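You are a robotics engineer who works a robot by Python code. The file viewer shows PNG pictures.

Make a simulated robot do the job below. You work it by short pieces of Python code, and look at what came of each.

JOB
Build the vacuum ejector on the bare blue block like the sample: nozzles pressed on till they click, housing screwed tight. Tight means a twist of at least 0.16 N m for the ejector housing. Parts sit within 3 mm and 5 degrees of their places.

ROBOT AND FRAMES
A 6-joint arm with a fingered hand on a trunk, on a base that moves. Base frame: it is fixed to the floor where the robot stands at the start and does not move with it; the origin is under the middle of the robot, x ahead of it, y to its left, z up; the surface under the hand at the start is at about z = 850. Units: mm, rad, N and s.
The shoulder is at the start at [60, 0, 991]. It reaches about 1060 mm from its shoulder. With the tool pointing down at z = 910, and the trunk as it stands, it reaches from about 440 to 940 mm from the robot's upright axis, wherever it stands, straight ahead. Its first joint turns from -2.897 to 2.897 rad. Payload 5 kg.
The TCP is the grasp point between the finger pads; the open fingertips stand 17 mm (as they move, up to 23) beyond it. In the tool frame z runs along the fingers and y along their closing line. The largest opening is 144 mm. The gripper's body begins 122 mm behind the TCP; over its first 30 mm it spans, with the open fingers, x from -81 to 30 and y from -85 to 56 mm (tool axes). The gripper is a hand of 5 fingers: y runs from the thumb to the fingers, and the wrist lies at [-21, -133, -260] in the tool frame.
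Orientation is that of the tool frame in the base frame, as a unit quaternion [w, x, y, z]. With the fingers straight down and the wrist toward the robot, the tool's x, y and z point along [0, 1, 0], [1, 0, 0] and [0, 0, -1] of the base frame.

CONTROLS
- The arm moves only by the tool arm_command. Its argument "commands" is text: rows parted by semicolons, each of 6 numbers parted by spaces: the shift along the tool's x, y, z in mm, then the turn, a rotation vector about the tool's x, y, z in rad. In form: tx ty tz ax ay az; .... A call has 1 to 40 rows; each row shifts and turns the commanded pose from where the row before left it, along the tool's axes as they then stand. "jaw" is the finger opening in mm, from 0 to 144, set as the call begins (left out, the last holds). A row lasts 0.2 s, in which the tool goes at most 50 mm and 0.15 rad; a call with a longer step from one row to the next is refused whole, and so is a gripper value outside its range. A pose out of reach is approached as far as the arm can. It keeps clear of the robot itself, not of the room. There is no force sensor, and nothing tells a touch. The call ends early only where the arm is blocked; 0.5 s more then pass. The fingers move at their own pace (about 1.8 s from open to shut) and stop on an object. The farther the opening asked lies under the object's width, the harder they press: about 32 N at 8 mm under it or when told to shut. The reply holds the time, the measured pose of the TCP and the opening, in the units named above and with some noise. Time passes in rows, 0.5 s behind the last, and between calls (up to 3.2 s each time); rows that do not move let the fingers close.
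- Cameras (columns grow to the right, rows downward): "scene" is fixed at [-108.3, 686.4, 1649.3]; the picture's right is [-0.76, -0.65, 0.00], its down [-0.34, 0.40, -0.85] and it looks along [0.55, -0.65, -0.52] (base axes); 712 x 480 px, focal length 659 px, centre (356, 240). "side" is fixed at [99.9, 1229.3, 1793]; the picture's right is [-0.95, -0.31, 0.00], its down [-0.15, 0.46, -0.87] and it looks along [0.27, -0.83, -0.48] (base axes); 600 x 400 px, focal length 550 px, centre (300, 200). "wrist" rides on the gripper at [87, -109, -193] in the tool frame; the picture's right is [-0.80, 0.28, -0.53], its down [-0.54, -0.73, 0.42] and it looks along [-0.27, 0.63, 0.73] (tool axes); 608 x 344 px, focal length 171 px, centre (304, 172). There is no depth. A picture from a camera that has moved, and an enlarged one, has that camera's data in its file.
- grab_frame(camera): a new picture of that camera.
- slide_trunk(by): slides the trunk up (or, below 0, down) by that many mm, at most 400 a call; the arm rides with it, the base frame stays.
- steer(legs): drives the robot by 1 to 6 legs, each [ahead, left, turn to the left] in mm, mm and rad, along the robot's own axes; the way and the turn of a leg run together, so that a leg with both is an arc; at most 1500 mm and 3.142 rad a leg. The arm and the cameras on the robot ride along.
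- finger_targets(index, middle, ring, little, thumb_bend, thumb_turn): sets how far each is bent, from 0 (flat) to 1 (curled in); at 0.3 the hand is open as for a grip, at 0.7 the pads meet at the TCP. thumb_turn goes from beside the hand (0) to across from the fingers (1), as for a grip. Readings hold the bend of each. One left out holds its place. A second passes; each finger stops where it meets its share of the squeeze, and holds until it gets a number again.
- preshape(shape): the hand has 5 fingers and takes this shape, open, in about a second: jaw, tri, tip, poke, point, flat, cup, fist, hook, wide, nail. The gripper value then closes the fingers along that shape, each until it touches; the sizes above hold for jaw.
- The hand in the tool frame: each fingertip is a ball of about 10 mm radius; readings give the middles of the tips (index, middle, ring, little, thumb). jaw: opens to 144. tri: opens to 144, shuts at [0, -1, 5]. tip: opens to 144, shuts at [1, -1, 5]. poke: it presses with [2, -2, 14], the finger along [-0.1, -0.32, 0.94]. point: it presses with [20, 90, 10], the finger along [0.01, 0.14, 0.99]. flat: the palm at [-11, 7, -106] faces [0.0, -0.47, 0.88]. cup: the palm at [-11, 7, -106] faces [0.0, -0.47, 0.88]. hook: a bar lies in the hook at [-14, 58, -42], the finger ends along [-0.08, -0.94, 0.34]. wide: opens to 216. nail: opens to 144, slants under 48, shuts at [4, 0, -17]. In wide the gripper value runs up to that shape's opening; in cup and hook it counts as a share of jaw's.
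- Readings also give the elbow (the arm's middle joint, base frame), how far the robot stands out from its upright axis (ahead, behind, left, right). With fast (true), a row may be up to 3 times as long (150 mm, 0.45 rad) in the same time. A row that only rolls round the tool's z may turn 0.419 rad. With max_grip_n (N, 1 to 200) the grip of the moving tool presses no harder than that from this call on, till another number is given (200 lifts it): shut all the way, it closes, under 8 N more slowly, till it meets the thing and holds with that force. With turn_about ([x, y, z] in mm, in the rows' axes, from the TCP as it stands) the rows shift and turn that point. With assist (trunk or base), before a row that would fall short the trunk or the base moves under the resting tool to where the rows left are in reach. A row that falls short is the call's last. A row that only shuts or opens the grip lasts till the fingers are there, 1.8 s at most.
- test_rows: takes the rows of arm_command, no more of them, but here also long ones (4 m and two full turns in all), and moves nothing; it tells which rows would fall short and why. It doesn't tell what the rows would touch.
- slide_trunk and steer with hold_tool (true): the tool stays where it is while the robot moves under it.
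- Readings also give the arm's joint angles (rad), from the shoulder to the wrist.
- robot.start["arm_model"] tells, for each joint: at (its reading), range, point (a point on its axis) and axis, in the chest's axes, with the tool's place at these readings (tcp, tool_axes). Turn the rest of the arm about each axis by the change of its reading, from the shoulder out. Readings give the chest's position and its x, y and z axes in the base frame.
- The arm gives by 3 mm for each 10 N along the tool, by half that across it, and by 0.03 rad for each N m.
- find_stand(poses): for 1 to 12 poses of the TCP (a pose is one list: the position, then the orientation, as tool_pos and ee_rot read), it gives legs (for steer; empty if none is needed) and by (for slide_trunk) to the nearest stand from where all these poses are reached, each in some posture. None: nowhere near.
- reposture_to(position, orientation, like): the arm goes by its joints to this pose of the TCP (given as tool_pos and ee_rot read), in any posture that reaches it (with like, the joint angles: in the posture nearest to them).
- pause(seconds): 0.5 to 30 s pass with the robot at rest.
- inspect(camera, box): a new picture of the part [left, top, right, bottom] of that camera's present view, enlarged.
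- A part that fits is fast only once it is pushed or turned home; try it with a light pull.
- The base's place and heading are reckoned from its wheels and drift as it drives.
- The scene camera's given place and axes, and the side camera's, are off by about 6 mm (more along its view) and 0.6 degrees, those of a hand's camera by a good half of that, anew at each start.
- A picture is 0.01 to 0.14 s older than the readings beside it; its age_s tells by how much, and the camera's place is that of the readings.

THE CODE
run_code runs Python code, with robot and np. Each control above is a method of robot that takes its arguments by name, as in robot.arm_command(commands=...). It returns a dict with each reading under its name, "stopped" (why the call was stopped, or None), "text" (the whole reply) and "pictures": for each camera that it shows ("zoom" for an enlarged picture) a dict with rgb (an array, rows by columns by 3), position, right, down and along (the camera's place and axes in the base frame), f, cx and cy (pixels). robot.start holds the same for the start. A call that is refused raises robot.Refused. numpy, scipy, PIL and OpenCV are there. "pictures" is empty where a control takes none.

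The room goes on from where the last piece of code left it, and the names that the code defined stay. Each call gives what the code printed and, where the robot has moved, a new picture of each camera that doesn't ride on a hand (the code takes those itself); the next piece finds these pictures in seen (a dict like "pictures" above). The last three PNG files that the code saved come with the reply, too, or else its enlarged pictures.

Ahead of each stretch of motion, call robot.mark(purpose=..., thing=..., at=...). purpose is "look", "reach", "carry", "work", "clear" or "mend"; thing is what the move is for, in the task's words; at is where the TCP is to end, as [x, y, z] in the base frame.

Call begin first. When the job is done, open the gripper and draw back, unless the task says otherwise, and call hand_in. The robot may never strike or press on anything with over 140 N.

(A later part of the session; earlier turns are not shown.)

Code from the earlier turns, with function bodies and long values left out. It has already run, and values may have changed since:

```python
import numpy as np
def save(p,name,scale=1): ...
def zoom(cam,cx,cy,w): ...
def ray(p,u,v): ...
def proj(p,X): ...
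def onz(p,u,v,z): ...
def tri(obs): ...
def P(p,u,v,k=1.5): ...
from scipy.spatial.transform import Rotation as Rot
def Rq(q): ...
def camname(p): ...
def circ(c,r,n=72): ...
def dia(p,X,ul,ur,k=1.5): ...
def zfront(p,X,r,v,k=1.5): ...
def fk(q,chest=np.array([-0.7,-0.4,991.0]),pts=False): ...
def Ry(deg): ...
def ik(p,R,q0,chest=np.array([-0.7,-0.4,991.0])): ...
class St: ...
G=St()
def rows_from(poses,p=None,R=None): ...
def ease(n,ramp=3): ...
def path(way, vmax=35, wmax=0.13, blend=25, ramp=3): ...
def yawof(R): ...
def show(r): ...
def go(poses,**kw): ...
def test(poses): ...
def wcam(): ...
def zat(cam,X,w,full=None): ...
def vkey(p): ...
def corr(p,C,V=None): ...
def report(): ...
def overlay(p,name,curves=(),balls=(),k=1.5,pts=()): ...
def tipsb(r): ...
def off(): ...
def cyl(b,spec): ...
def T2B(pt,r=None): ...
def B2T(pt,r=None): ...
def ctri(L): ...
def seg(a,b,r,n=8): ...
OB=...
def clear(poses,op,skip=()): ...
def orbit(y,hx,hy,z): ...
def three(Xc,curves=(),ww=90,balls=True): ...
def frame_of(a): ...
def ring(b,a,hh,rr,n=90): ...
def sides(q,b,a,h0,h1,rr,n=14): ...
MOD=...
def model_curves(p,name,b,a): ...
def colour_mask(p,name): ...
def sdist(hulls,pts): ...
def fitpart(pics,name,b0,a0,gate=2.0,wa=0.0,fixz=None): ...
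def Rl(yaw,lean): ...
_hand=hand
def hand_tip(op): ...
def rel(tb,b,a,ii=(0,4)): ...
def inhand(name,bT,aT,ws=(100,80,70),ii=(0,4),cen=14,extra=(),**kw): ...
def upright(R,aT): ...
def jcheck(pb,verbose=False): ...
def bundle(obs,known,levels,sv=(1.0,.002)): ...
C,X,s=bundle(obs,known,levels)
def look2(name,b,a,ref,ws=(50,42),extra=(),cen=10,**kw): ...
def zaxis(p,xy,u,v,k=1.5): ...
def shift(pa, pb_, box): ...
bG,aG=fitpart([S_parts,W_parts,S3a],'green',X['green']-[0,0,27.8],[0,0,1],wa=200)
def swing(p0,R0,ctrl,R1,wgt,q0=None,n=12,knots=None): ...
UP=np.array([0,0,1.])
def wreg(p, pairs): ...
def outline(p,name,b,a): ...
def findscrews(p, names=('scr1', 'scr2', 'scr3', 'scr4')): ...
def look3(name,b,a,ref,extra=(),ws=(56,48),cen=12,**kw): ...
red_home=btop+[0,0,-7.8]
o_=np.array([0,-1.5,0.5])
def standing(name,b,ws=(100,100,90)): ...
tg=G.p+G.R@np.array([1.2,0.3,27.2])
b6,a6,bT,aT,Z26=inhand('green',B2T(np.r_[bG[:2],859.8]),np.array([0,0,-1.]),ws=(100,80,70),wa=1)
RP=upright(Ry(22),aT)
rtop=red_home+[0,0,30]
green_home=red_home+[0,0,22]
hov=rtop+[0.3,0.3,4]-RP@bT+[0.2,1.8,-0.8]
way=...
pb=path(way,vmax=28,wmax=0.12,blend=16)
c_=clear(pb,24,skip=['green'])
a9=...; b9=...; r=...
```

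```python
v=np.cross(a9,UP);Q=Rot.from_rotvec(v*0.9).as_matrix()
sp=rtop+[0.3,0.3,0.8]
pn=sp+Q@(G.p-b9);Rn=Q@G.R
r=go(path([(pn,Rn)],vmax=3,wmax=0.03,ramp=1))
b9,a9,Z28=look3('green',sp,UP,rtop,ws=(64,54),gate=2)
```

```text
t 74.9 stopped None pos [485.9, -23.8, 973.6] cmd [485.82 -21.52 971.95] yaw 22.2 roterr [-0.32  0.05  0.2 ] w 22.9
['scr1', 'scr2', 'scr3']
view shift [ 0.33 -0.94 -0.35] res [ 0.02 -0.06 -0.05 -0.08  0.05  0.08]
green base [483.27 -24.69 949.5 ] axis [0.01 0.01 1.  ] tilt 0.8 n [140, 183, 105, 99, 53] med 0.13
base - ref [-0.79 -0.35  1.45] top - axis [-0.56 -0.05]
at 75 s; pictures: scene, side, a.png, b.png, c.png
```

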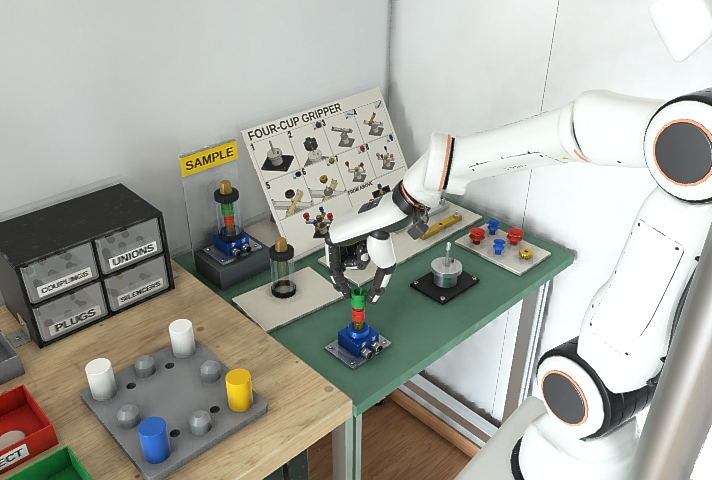

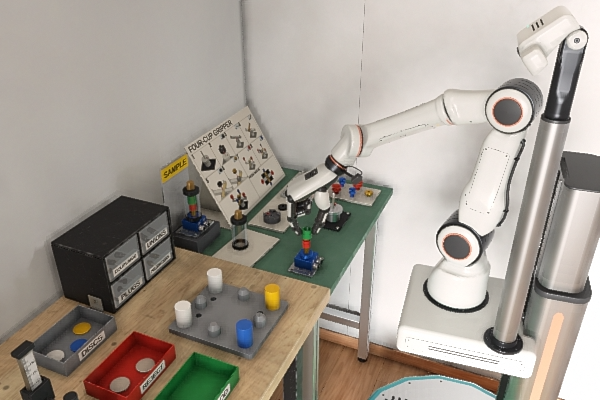

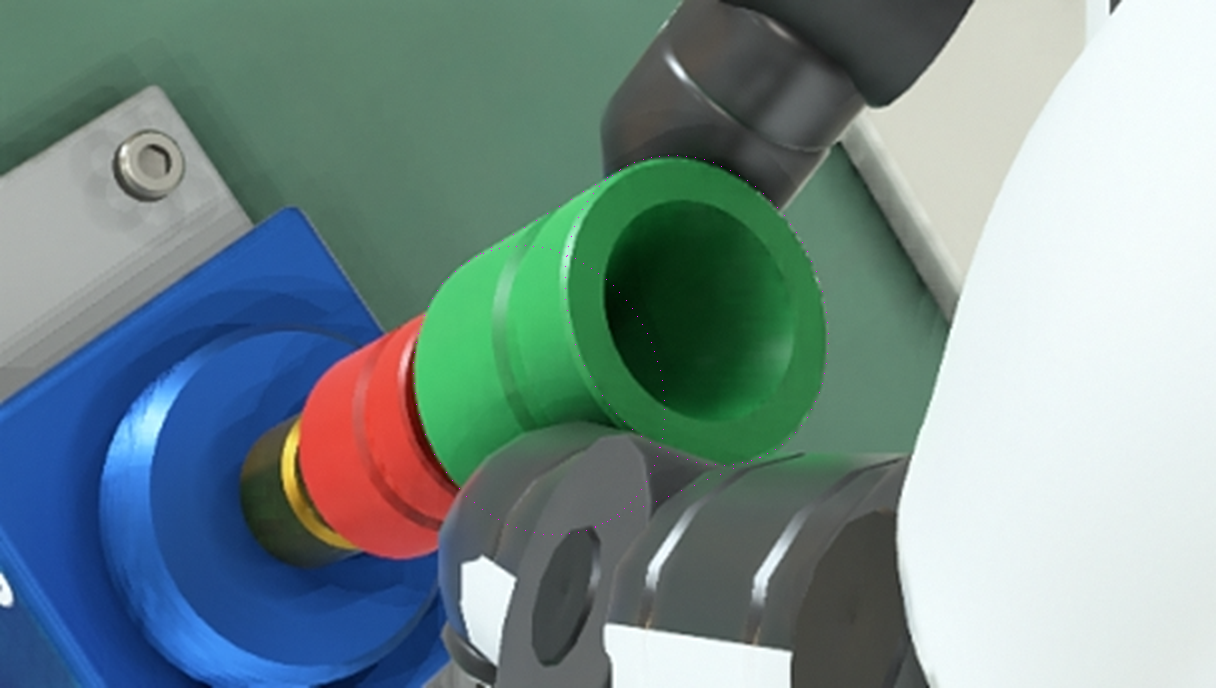

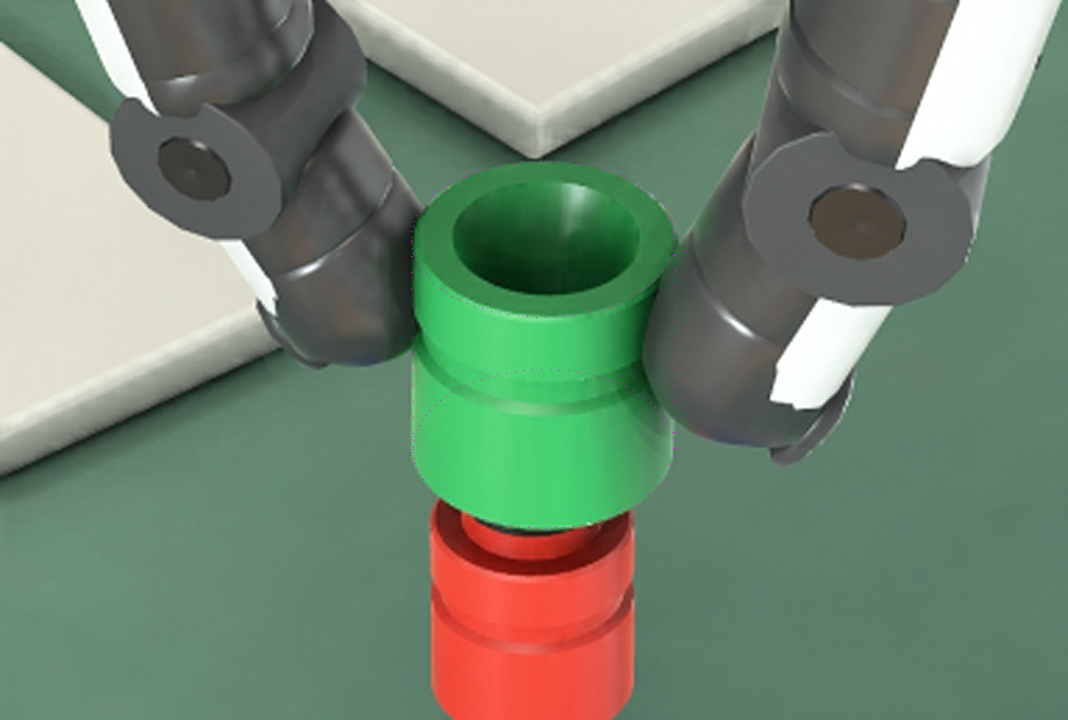

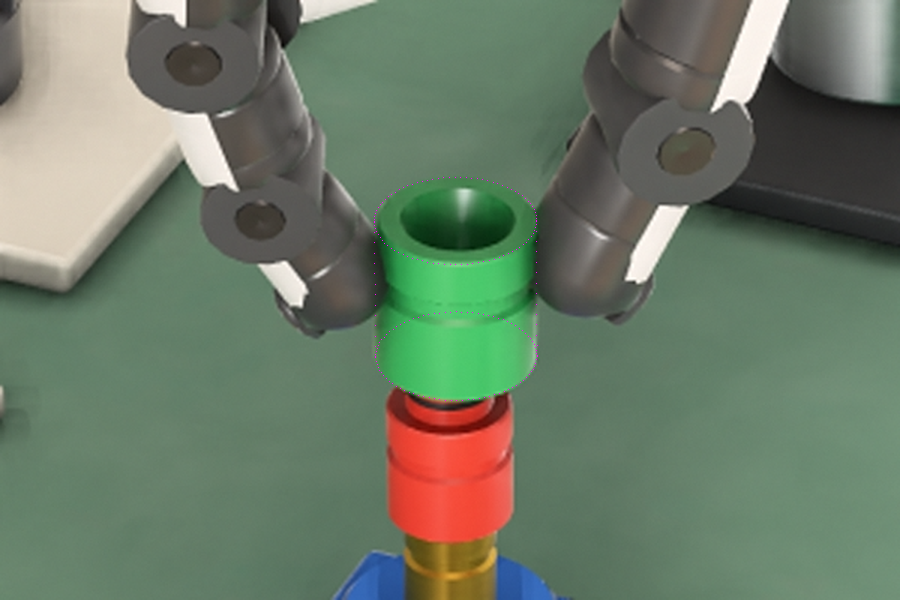

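```python
p0=G.p.copy()
robot.mark(purpose='work',thing='green nozzle',at=(p0+[0.7,0.4,-9.5]).tolist())
r=go([(p0+v,G.R) for v in ([0.7,0.5,-0.6],[0.8,0.6,-2],[0.8,0.6,-3.5],[0.7,0.5,-5],[0.6,0.4,-6.4],[0.6,0.3,-7.6])]);print(r['fingertips'])
b9,a9,Z29=look3('green',rtop+[0,0,-3],UP,green_home,ws=(64,54),gate=3)
```

```text
t 76.5 stopped None pos [486.9, -23.4, 968.0] cmd [486.42 -21.22 964.35] yaw 22.2 roterr [-0.32  0.05  0.2 ] w 22.9
[[1.2, 18.0, 5.6], [-12.4, -4.2, -83.1], [-35.4, -6.7, -93.2], [-52.3, -7.1, -100.5], [0.5, -25.1, 4.0]]
['scr1', 'scr2', 'scr3']
view shift [ 0.76  0.02 -0.16] res [-0.08  0.01 -0.04 -0.05  0.14  0.04]
green base [484.21 -23.99 945.37] axis [0.   0.03 1.  ] tilt 1.9 n [138, 184, 102, 98, 55] med 0.13
base - ref [0.15 0.35 5.32] top - axis [0.2  1.23]
at 76 s; pictures: scene, side, a.png, b.png, c.png
```

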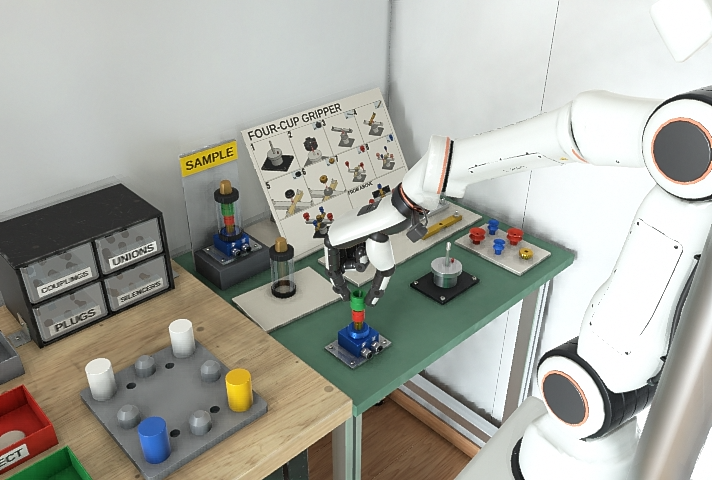

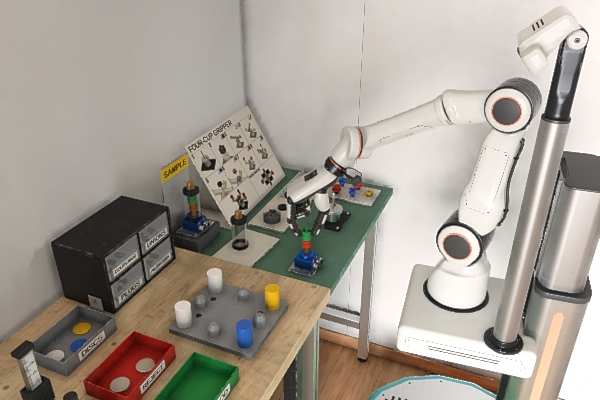

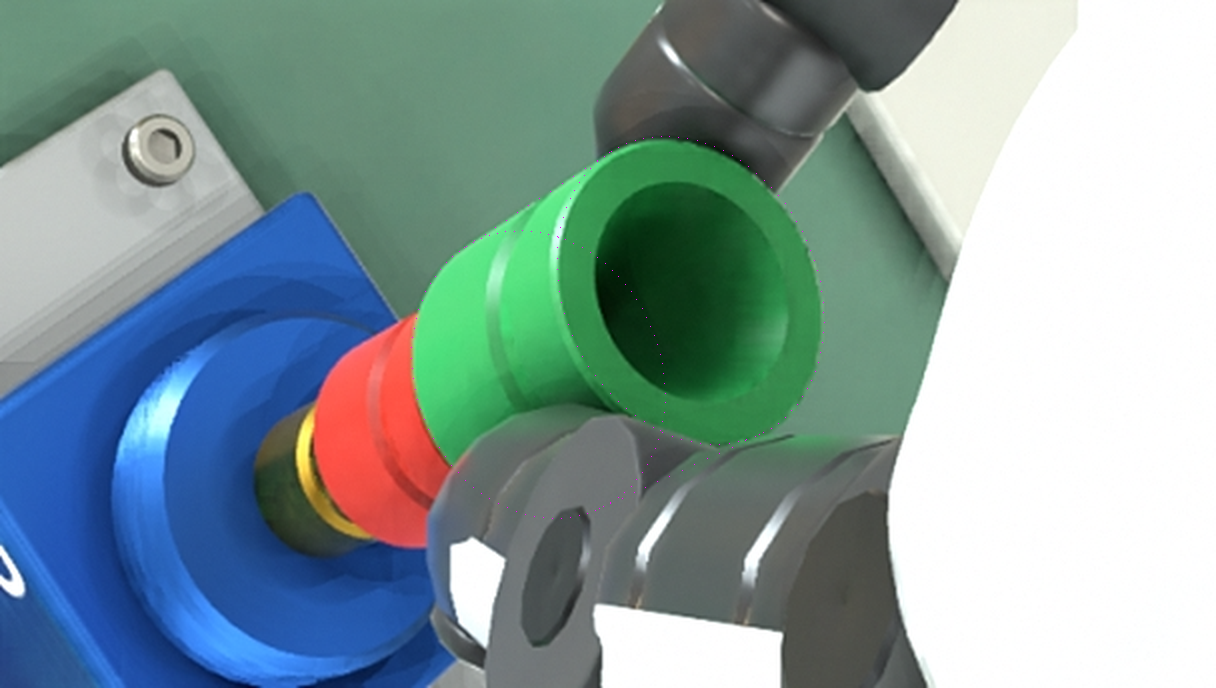

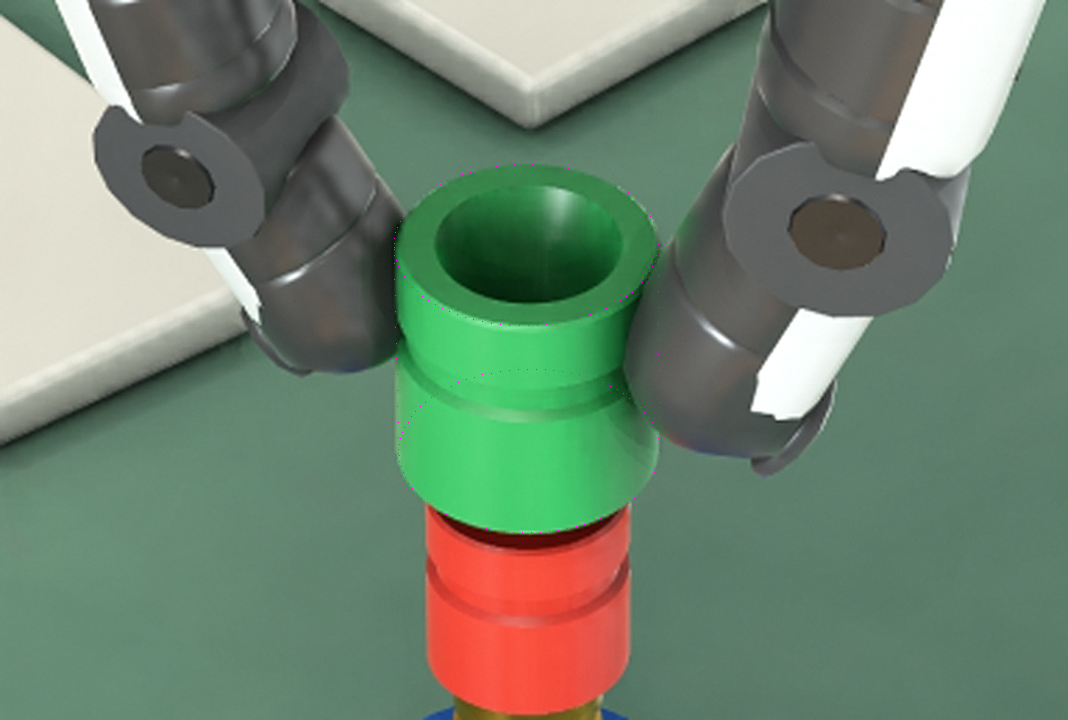

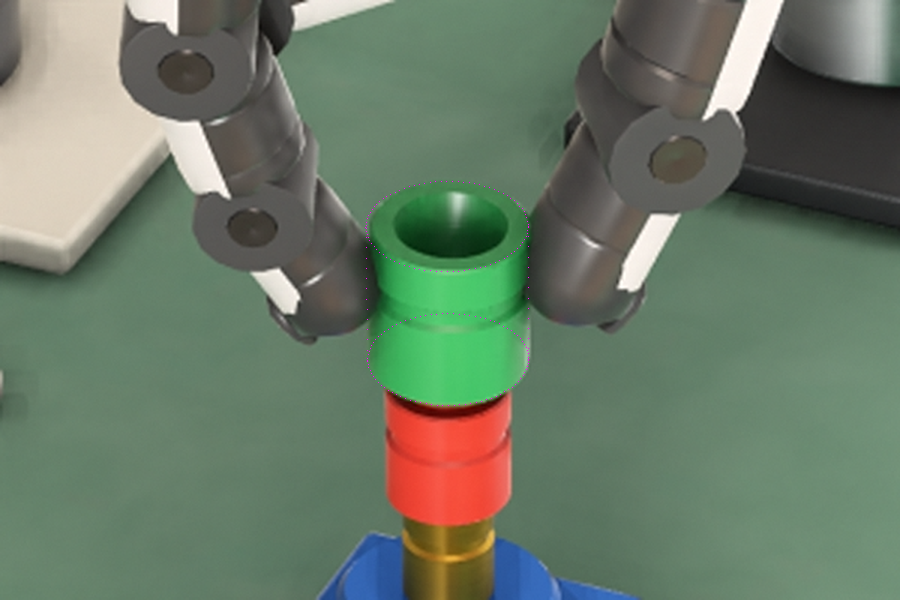

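```python
p0=G.p.copy()
r=go([(p0+v,G.R) for v in ([-0.1,-0.2,0],[-0.3,-0.5,-1],[-0.5,-0.7,-3],[-0.7,-0.7,-5],[-0.8,-0.7,-7],[-0.9,-0.7,-9],[-0.9,-0.7,-11],[-0.9,-0.7,-13],[-0.9,-0.7,-13])],jaw=0,max_grip_n=28);print(r['fingertips'])
b9,a9,Z30=look3('green',green_home+[0,0,0.5],UP,green_home,ws=(64,54),gate=3)
```

```text
t 78.4 stopped None pos [484.9, -21.8, 960.9] cmd [485.52 -21.92 951.35] yaw 22.0 roterr [ 0.16 -0.27  0.04] w 20.6
[[0.0, 16.8, 5.4], [-11.6, -4.7, -83.7], [-35.9, -5.6, -93.6], [-53.1, -7.7, -99.5], [-2.8, -24.3, 3.0]]
['scr1', 'scr2', 'scr3']
view shift [-0.46  0.05 -0.65] res [-0.15 -0.04 -0.01 -0.05  0.12  0.08]
green base [483.72 -24.18 940.34] axis [0.01 0.   1.  ] tilt 0.9 n [140, 177, 99, 94, 53] med 0.11
base - ref [-0.34  0.16  0.29] top - axis [0.07 0.27]
at 78 s; pictures: scene, side, a.png, b.png, c.png
```

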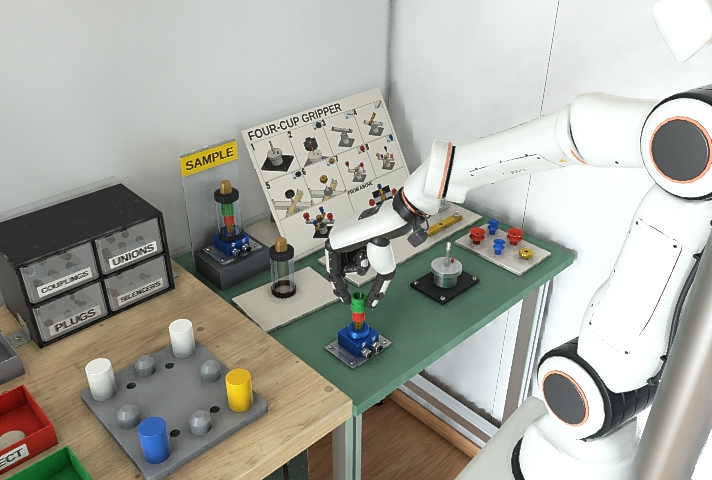

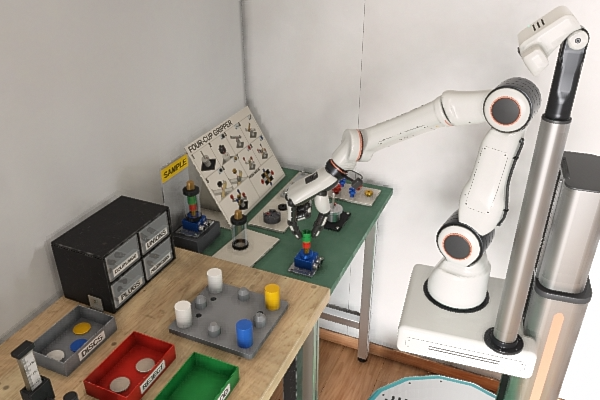

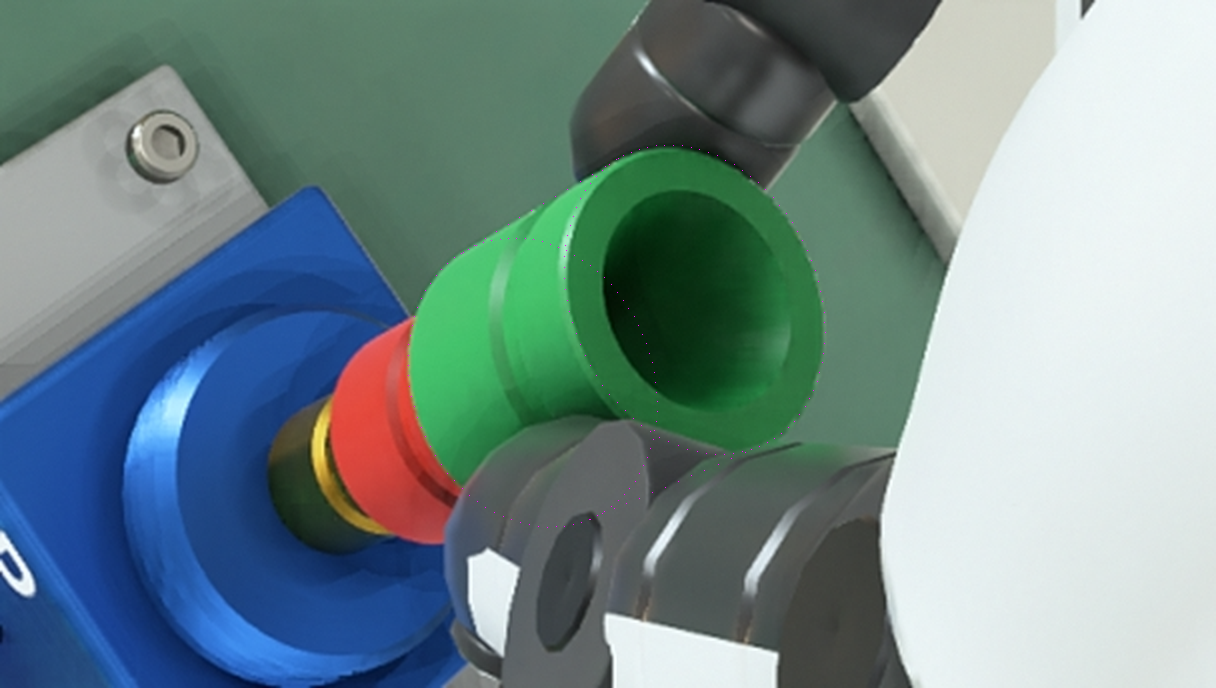

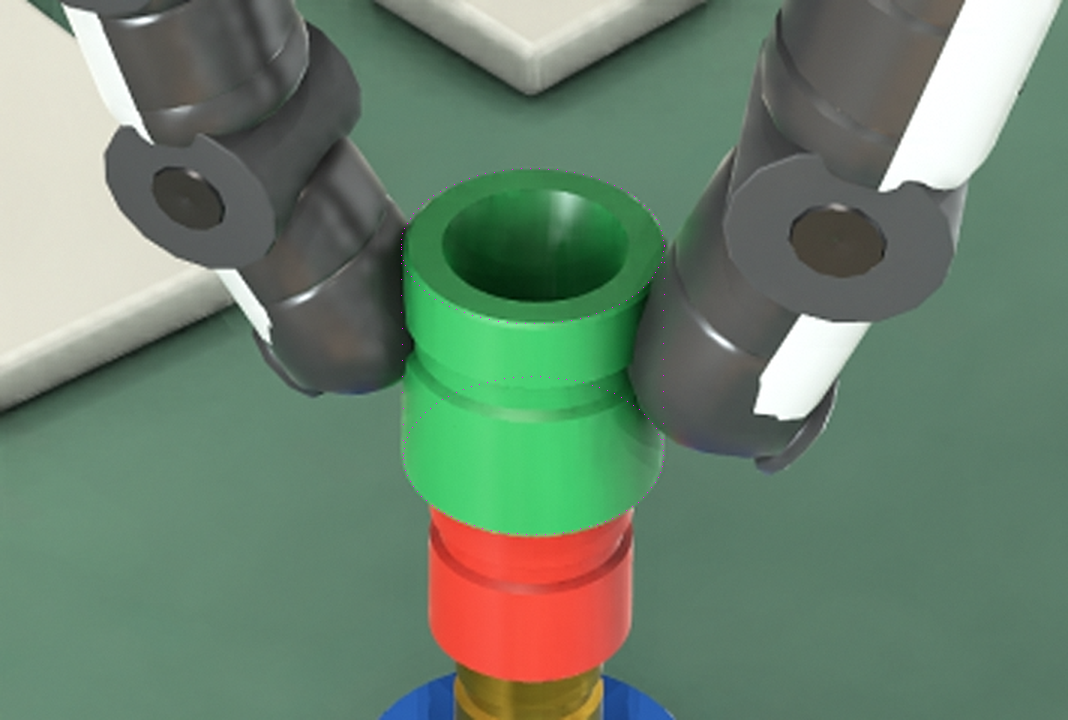

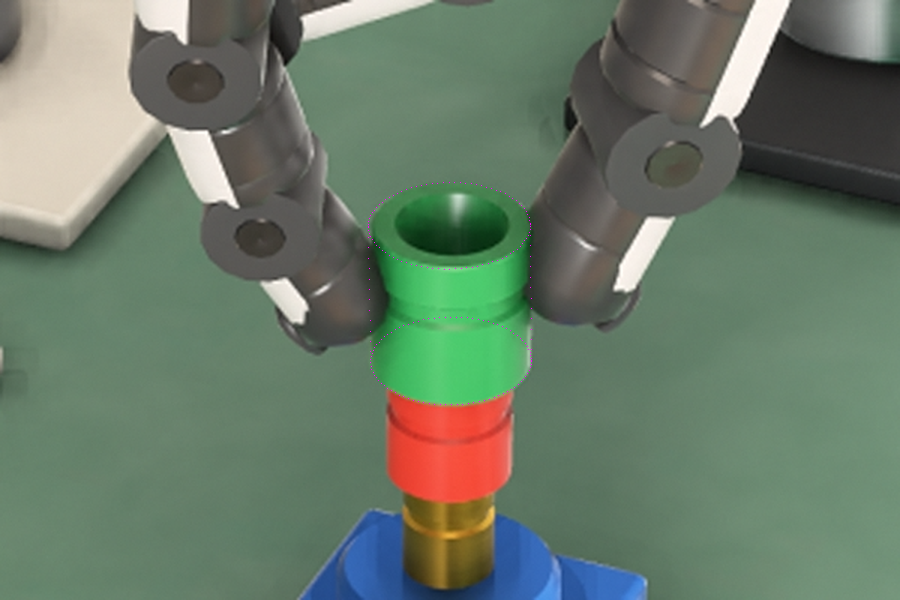

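```python
p0=G.p.copy()
r=go([(p0+v,G.R) for v in ([0.1,0,3],[0.2,0,7],[0.3,0,10.5],[0.3,0,13.7],[0.3,0,13.7])]);print(r['fingertips'])
b9,a9,Z31=look3('green',green_home+[0,0,0.5],UP,green_home,ws=(64,54),gate=3)
print(shift(Z30[1],Z31[1],(430,165,640,330)),shift(Z30[2],Z31[2],(385,180,520,275)))
```

```text
t 79.8 stopped None pos [484.6, -24.0, 963.0] cmd [485.82 -21.92 965.05] yaw 22.0 roterr [0.16 0.14 0.04] w 20.3
[[0.0, 16.8, 5.4], [-11.6, -4.7, -83.7], [-35.9, -5.6, -93.6], [-53.1, -7.7, -99.5], [-1.4, -23.5, 3.3]]
['scr1', 'scr2', 'scr3']
view shift [-0.19  0.17 -1.15] res [-0.23 -0.23 -0.11  0.15  0.31  0.06]
green base [482.55 -23.96 941.5 ] axis [-0.    0.03  1.  ] tilt 1.9 n [140, 176, 100, 94, 51] med 0.09
base - ref [-1.51  0.38  1.45] top - axis [-1.52  1.27]
(np.float64(0.53), np.float64(0.29), 0.98) (np.float64(1.2), np.float64(-0.07), 0.98)
at 80 s; pictures: scene, side, a.png, b.png, c.png
```

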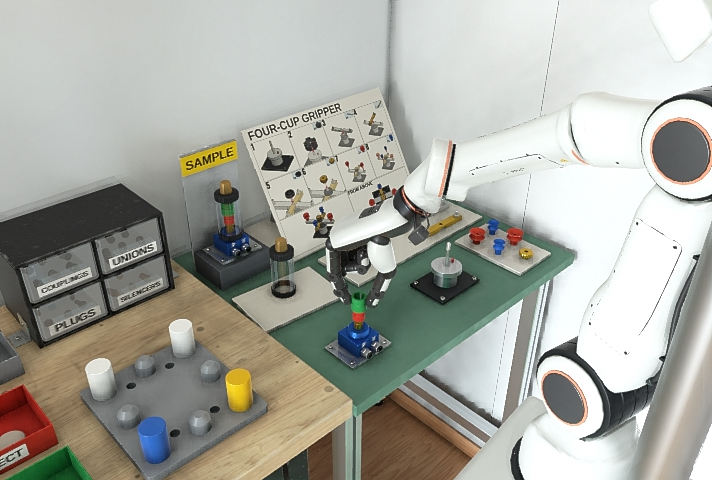

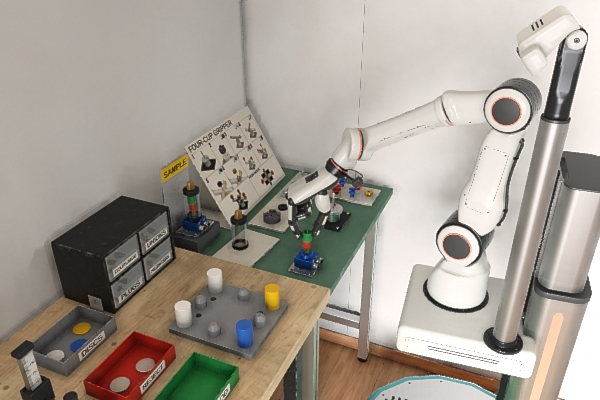

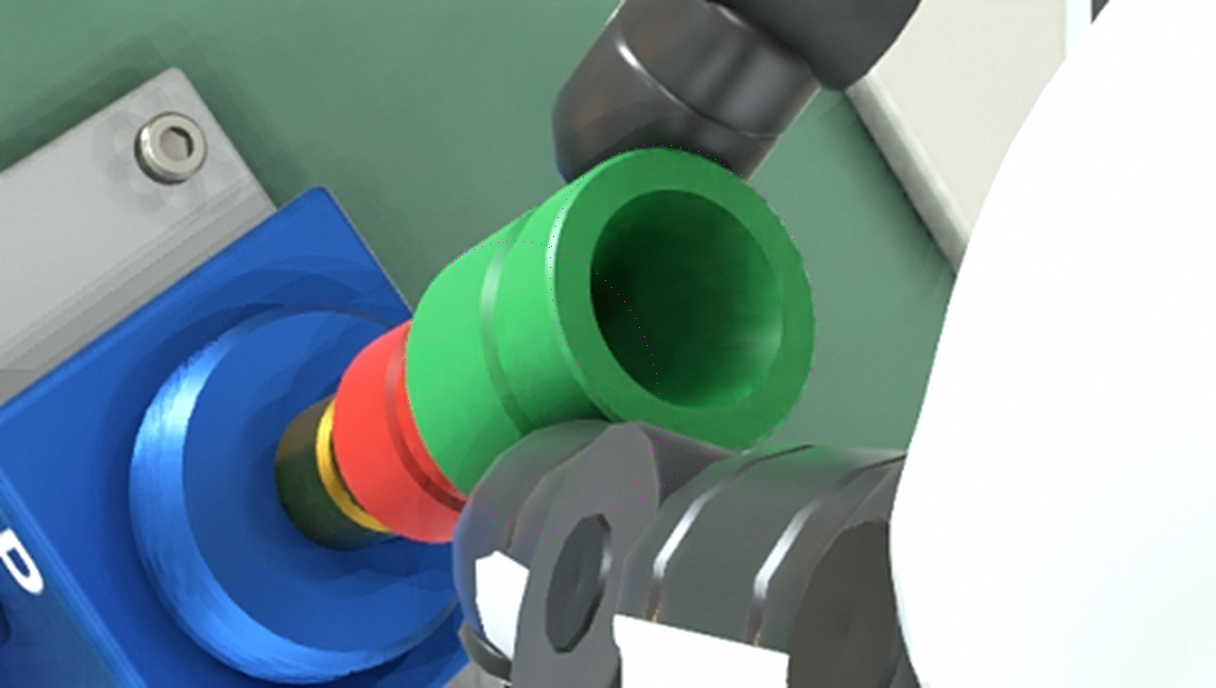

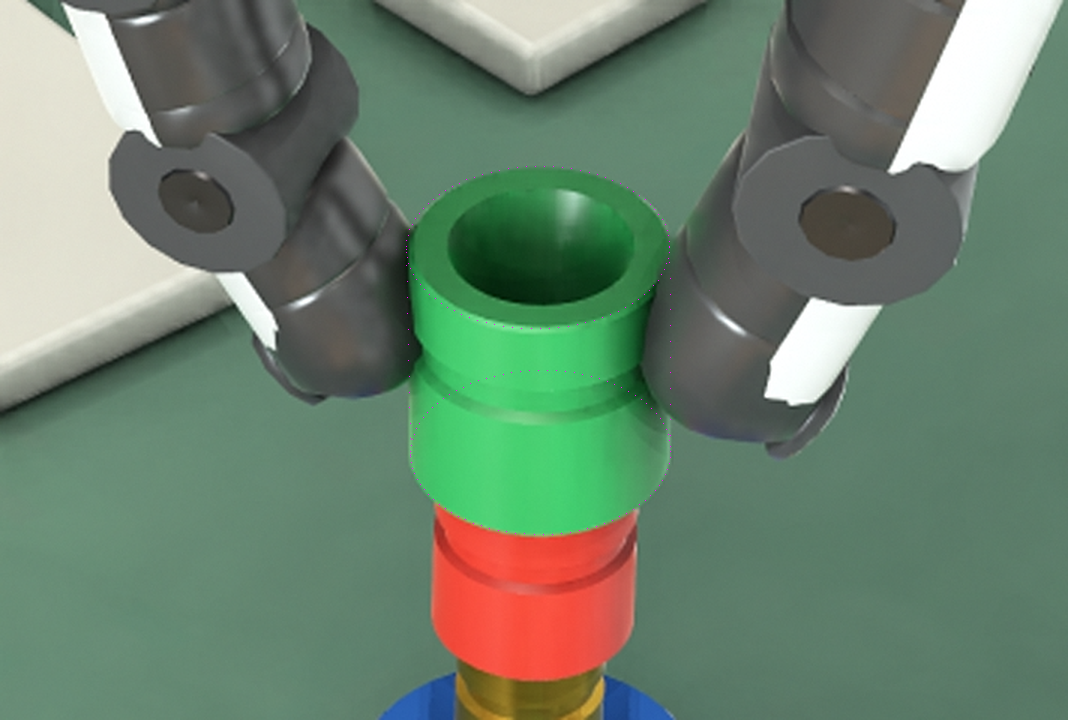

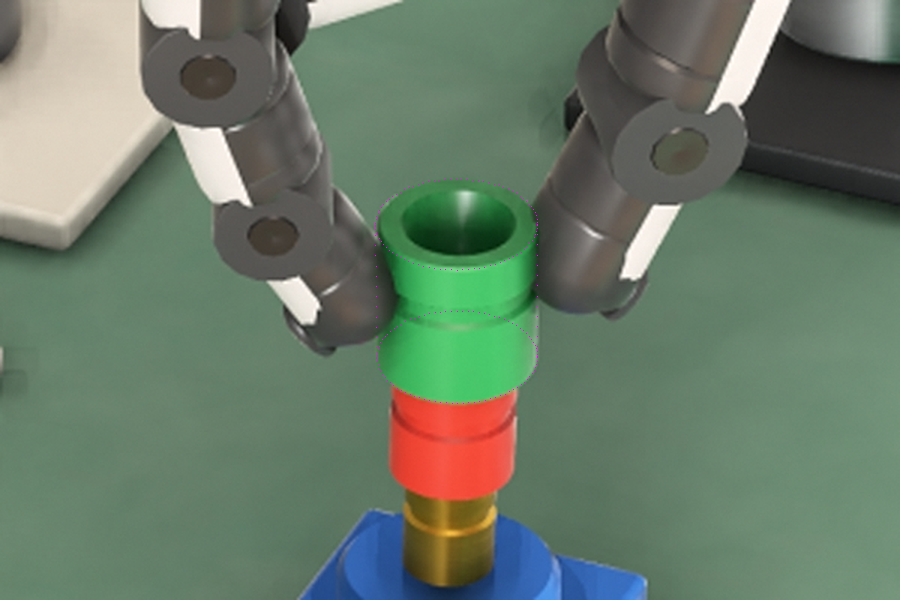

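```python
p0=G.p.copy()
r=go([(p0+v,G.R) for v in ([0.5,-0.4,-3],[0.5,-0.5,-7],[0.2,-0.4,-10],[0.2,-0.4,-10],[0.5,-0.5,-7],[0.9,-0.6,-5])]);print(r['fingertips'])
b9,a9,Z32=look3('green',green_home+[0,0,0.5],UP,green_home,ws=(64,54),gate=3)
print(shift(Z30[1],Z32[1],(430,165,640,330)),shift(Z30[2],Z32[2],(385,180,520,275)))
```

```text
t 81.7 stopped None pos [486.1, -25.1, 963.3] cmd [486.72 -22.52 960.05] yaw 22.0 roterr [ 0.19 -0.02  0.04] w 19.8
[[6.0, 16.5, 5.8], [-11.6, -4.7, -83.7], [-35.9, -5.6, -93.6], [-53.1, -7.7, -99.5], [-1.4, -23.4, 3.7]]
['scr1', 'scr2', 'scr3']
view shift [ 0.1  -1.59 -0.4 ] res [-0.23 -0.09 -0.15 -0.02  0.36  0.02]
green base [484.14 -23.95 940.66] axis [0.01 0.02 1.  ] tilt 1.5 n [140, 174, 99, 93, 54] med 0.11
base - ref [0.08 0.39 0.61] top - axis [0.44 0.99]
(np.float64(-0.84), np.float64(-0.06), 0.99) (np.float64(-0.6), np.float64(0.08), 0.99)
at 82 s; pictures: scene, side, a.png, b.png, c.png
```

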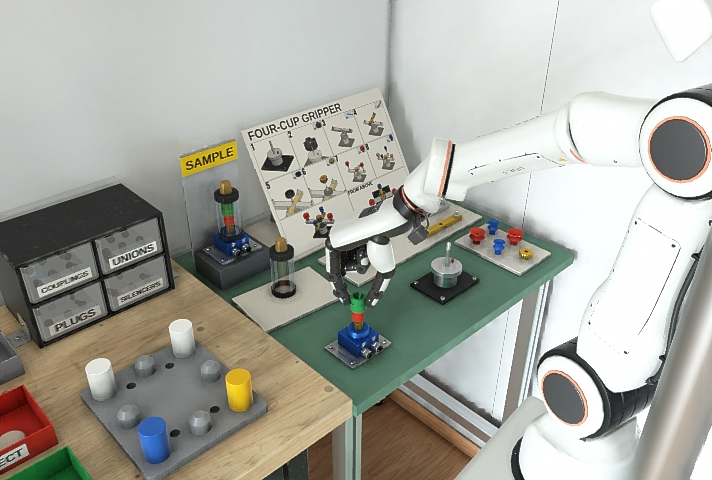

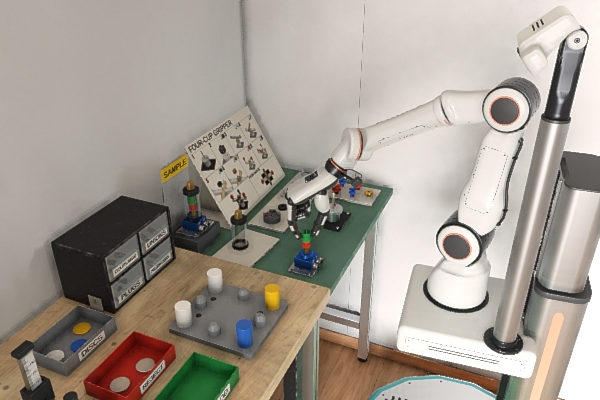

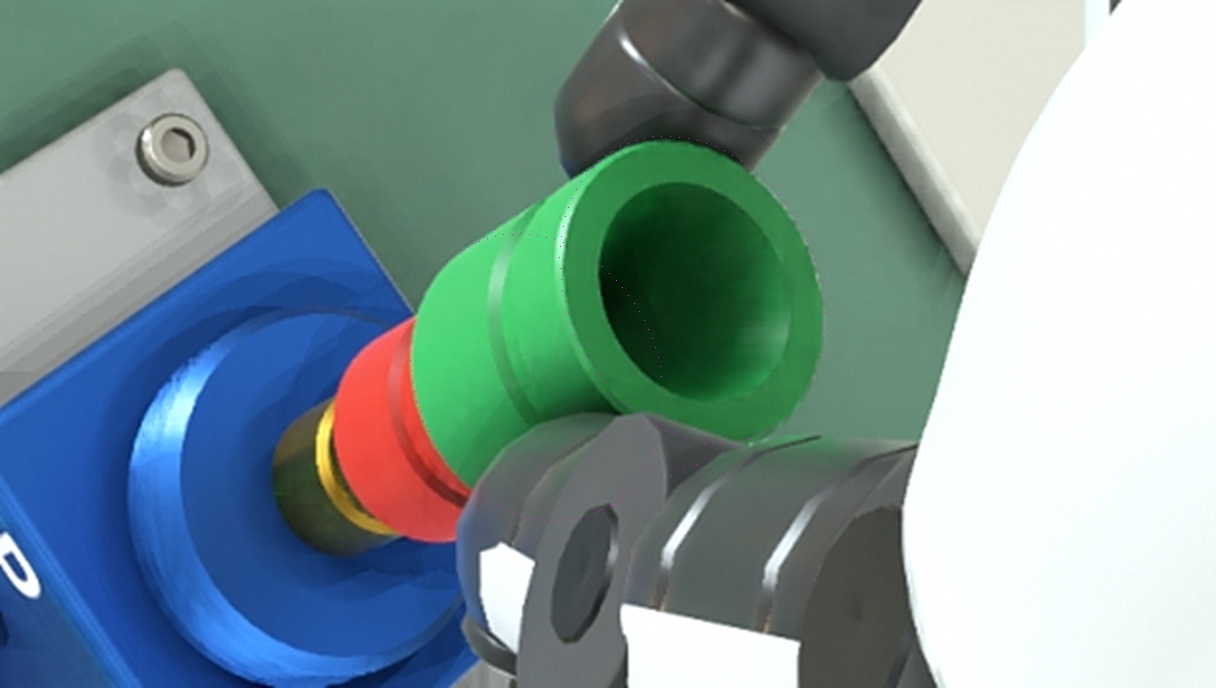

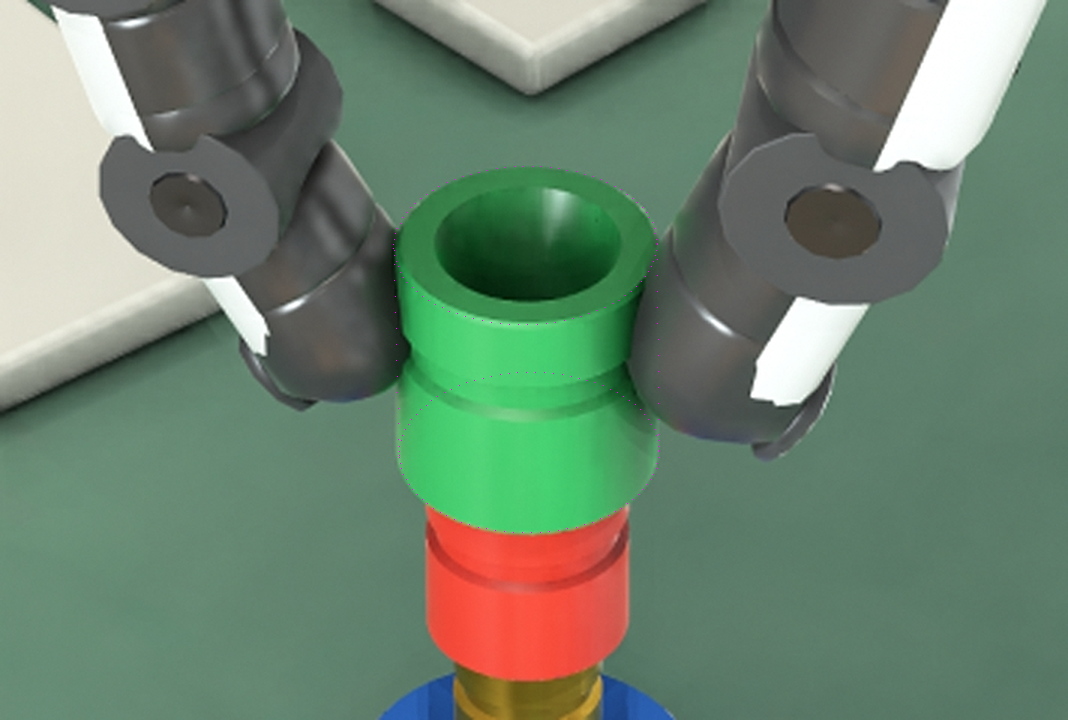

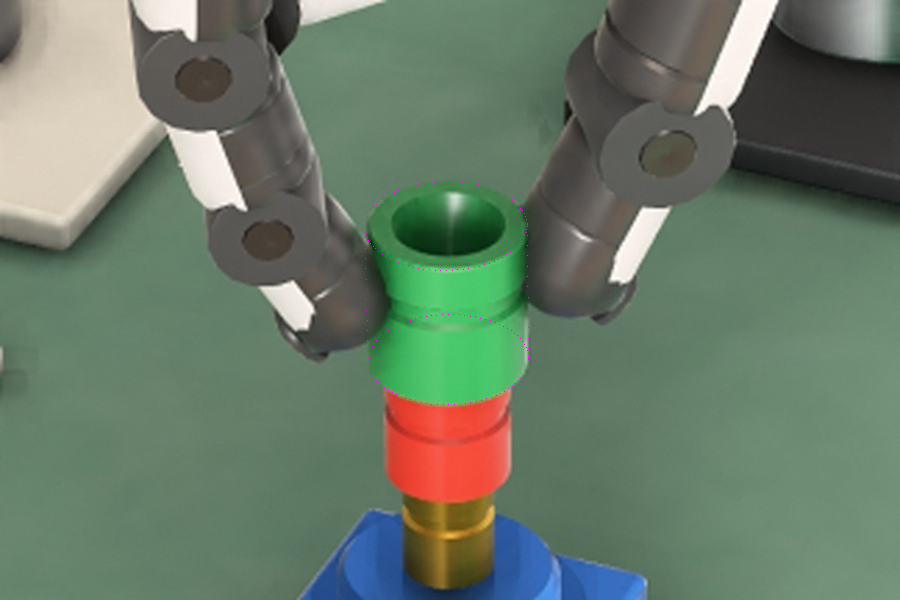

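```python
for tz in (1051,991,931,871):
    chz=np.array([-0.7,-0.4,tz]);q=np.array(G.last['joint angles']);p=np.r_[X['stub'][:2],990]
    for y in range(20,106,5): q,e=ik(p,Ry(y),q,chz)
    out=[];ok=[]
    for y in range(105,-185,-5):
        q2,e=ik(p,Ry(y),q,chz);out.append(np.abs(q2-q).max()/np.radians(5));q=q2
        if e<.5: ok.append(y)
    print(tz,'range',max(ok),min(ok),'max joint rate/yaw rate',np.round(max(out),2),'at',105-5*int(np.argmax(out)))
```

```text
1051 range 105 -180 max joint rate/yaw rate 2.85 at -5
991 range 105 -180 max joint rate/yaw rate 2.34 at -5
931 range 105 -155 max joint rate/yaw rate 2.03 at -5
871 range 105 -130 max joint rate/yaw rate 1.82 at -5
at 82 s; pictures: none, as the robot has not moved
```

```python
OB['green']=[(X['stub'],14,940,968)]
hb=np.r_[X['hous'][:2],859.8]
R=Ry(60);gH=hb+[0,0,93.3]-R@np.array([-0.3,0.7,5.5]);print(gH)
way=[(G.p+[0,0,42],G.R),(np.array([580,-33,1020.]),Ry(38)),(gH+[0,0,56]-o_,R)]
pb=[(G.p.copy(),G.R)]*2+path(way,vmax=32,wmax=0.13,blend=18);c_=clear(pb[2:],56);print(len(pb),jcheck(pb),{k_:v for k_,v in c_.items() if v<50})
if min(c_.values())>5:
    robot.mark(purpose='reach',thing='ejector housing',at=gH.tolist())
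    r=go(pb,jaw=58)
    r=robot.preshape(shape='tri');show(r);print(r['fingertips']);hand=_hand
    print({k_:v for k_,v in clear([(gH+[0,0,dz],R) for dz in (0,20,40)],72).items() if v<60})
    def hcurves(b,a): return [ring(b,a,hh,rr,160) for hh,rr in ((0,25.3),(11.3,25.3),(87.5,25),(99,25),(122.8,9))]
    W33=zat('wrist',hb+[0,0,80],170);overlay(W33,'a.png',hcurves(hb,UP),k=2)
    S33=zat('scene',X['stub']+[0,0,25],90);D33=zat('side',X['stub']+[0,0,25],76)
    stack=lambda z: model_curves(z,'green',green_home+[0,0,.4],UP)+model_curves(z,'red',red_home,UP)+model_curves(z,'brass',X['stub']-[0,0,8],UP)
    overlay(S33,'b.png',stack(S33));overlay(D33,'c.png',stack(D33))
    fitpart([S33,D33],'green',green_home,UP,wa=3)
```

```text
[702.33 -49.16 958.6 ]
13 (array([0.01, 0.12, 0.  , 0.16, 0.06, 0.1 , 0.11]), np.float64(0.0), array([ 0.28,  0.53,  0.  ,  1.29,  0.25,  1.46, -1.95])) {'housing': 24.7, 'red': 16.2, 'green': 9.8, 'brass': 32.3}
t 86.0 stopped None pos [701.5, -48.0, 1014.3] cmd [ 702.33  -47.66 1014.1 ] yaw 60.0 roterr [ 0.25  0.05 -0.02] w 58.2
t 86.9 stopped None pos [701.6, -48.0, 1014.2] cmd [ 702.33  -47.66 1014.1 ] yaw 60.0 roterr [ 0.25  0.05 -0.02] w 134.2
[[11.5, 81.0, 5.8], [-13.1, 74.0, 6.1], [-34.8, -9.9, -79.1], [-51.2, -11.3, -87.3], [-0.2, -81.8, 2.9]]
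{'housing': 10.4, 'sample': 41.2}
green base [483.85 -23.7  941.22] axis [-0.01  0.03  1.  ] tilt 1.7 n [138, 76] med 0.12
at 88 s; pictures: scene, side, a.png, b.png, c.png
```

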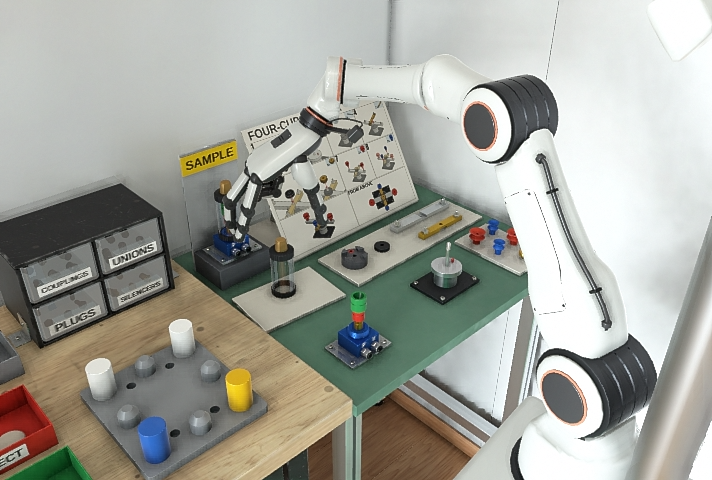

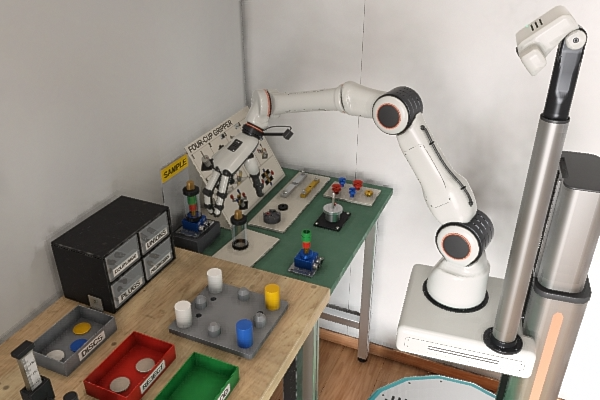

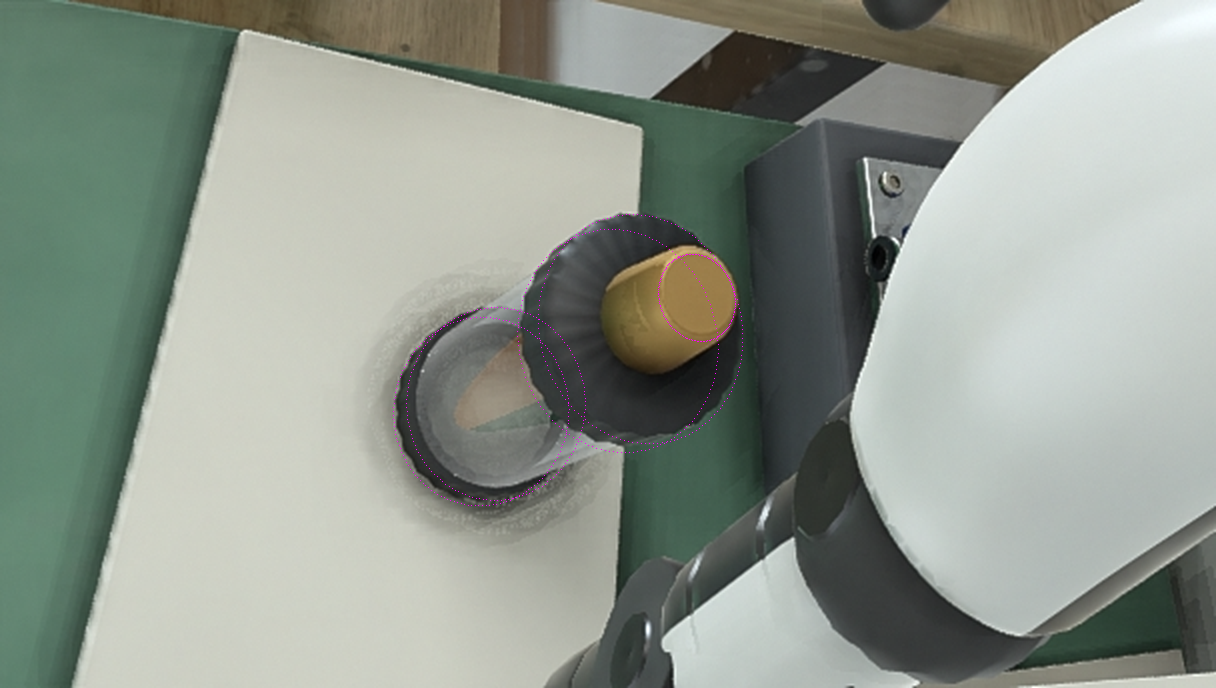

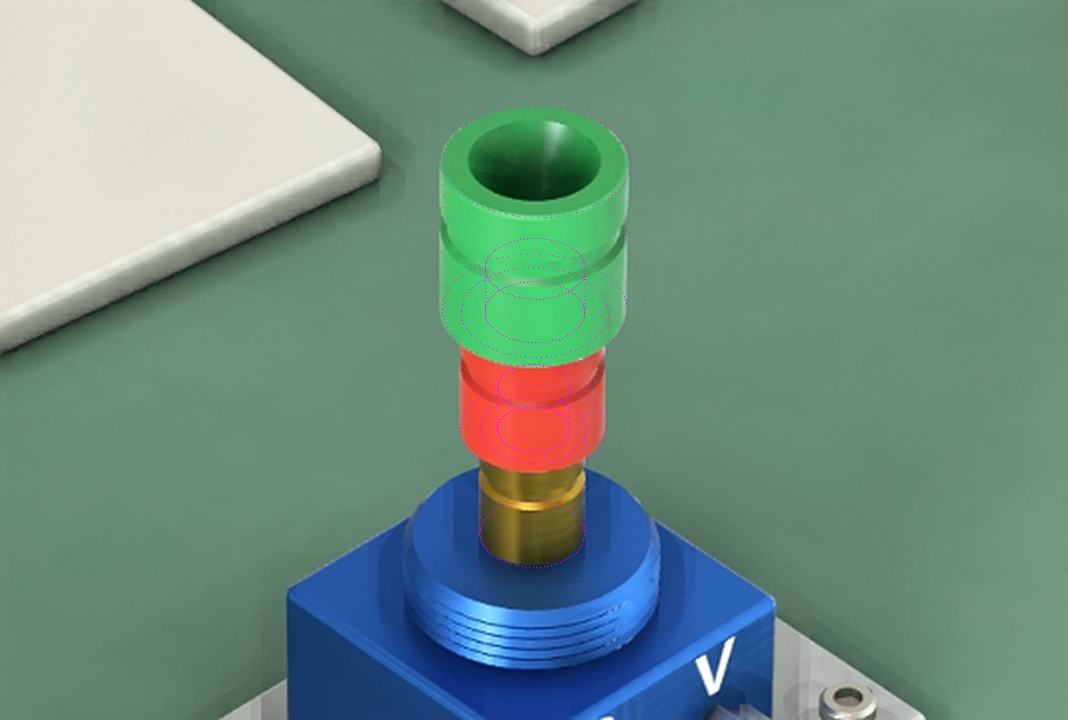

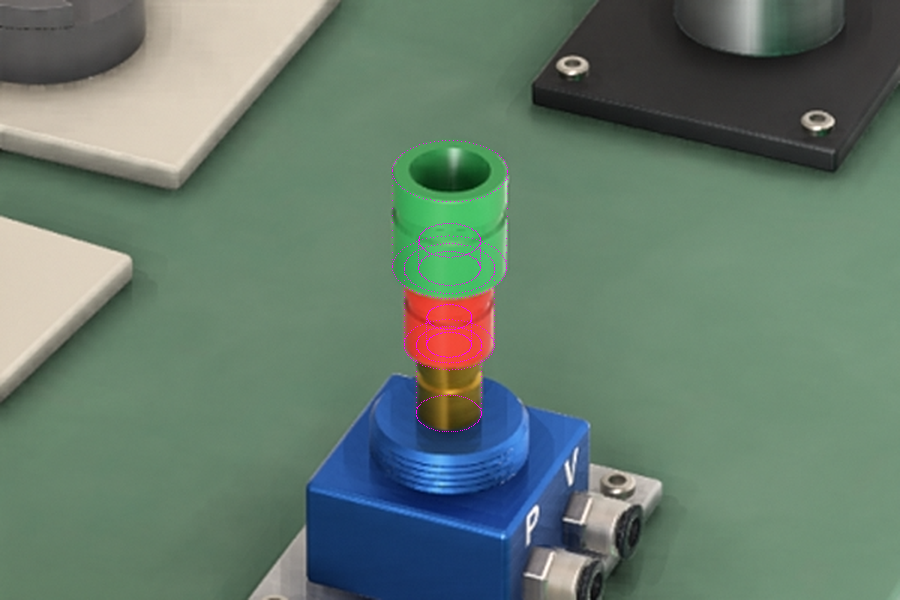

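```python
tg=gH-off()+R@np.array([0.3,0.6,0])
r=go(path([(tg,R)],vmax=14,ramp=2),jaw=70);print(r['fingertips'])
tb=tipsb(r)
W34=zat('wrist',hb+[0,0,85],150);S34=zat('scene',hb+[0,0,75],150);D34=zat('side',hb+[0,0,75],120)
for z,n in ((W34,'a'),(S34,'b'),(D34,'c')): overlay(z,n+'.png',hcurves(hb,UP),[(tb[i],10) for i in (0,1,4)],k=2 if n=='a' else 1.5)
print(B2T(hb+[0,0,93.3]))
```

```text
t 92.2 stopped None pos [702.5, -48.9, 958.4] cmd [703.11 -48.15 958.5 ] yaw 60.0 roterr [ 0.28  0.16 -0.02] w 69.1
[[12.7, 44.0, 5.5], [-13.6, 45.0, 5.2], [-34.8, -9.9, -79.1], [-51.7, -11.7, -88.0], [0.0, -45.8, 3.4]]
[-0.31  0.38  5.3 ]
at 92 s; pictures: scene, side, a.png, b.png, c.png
```

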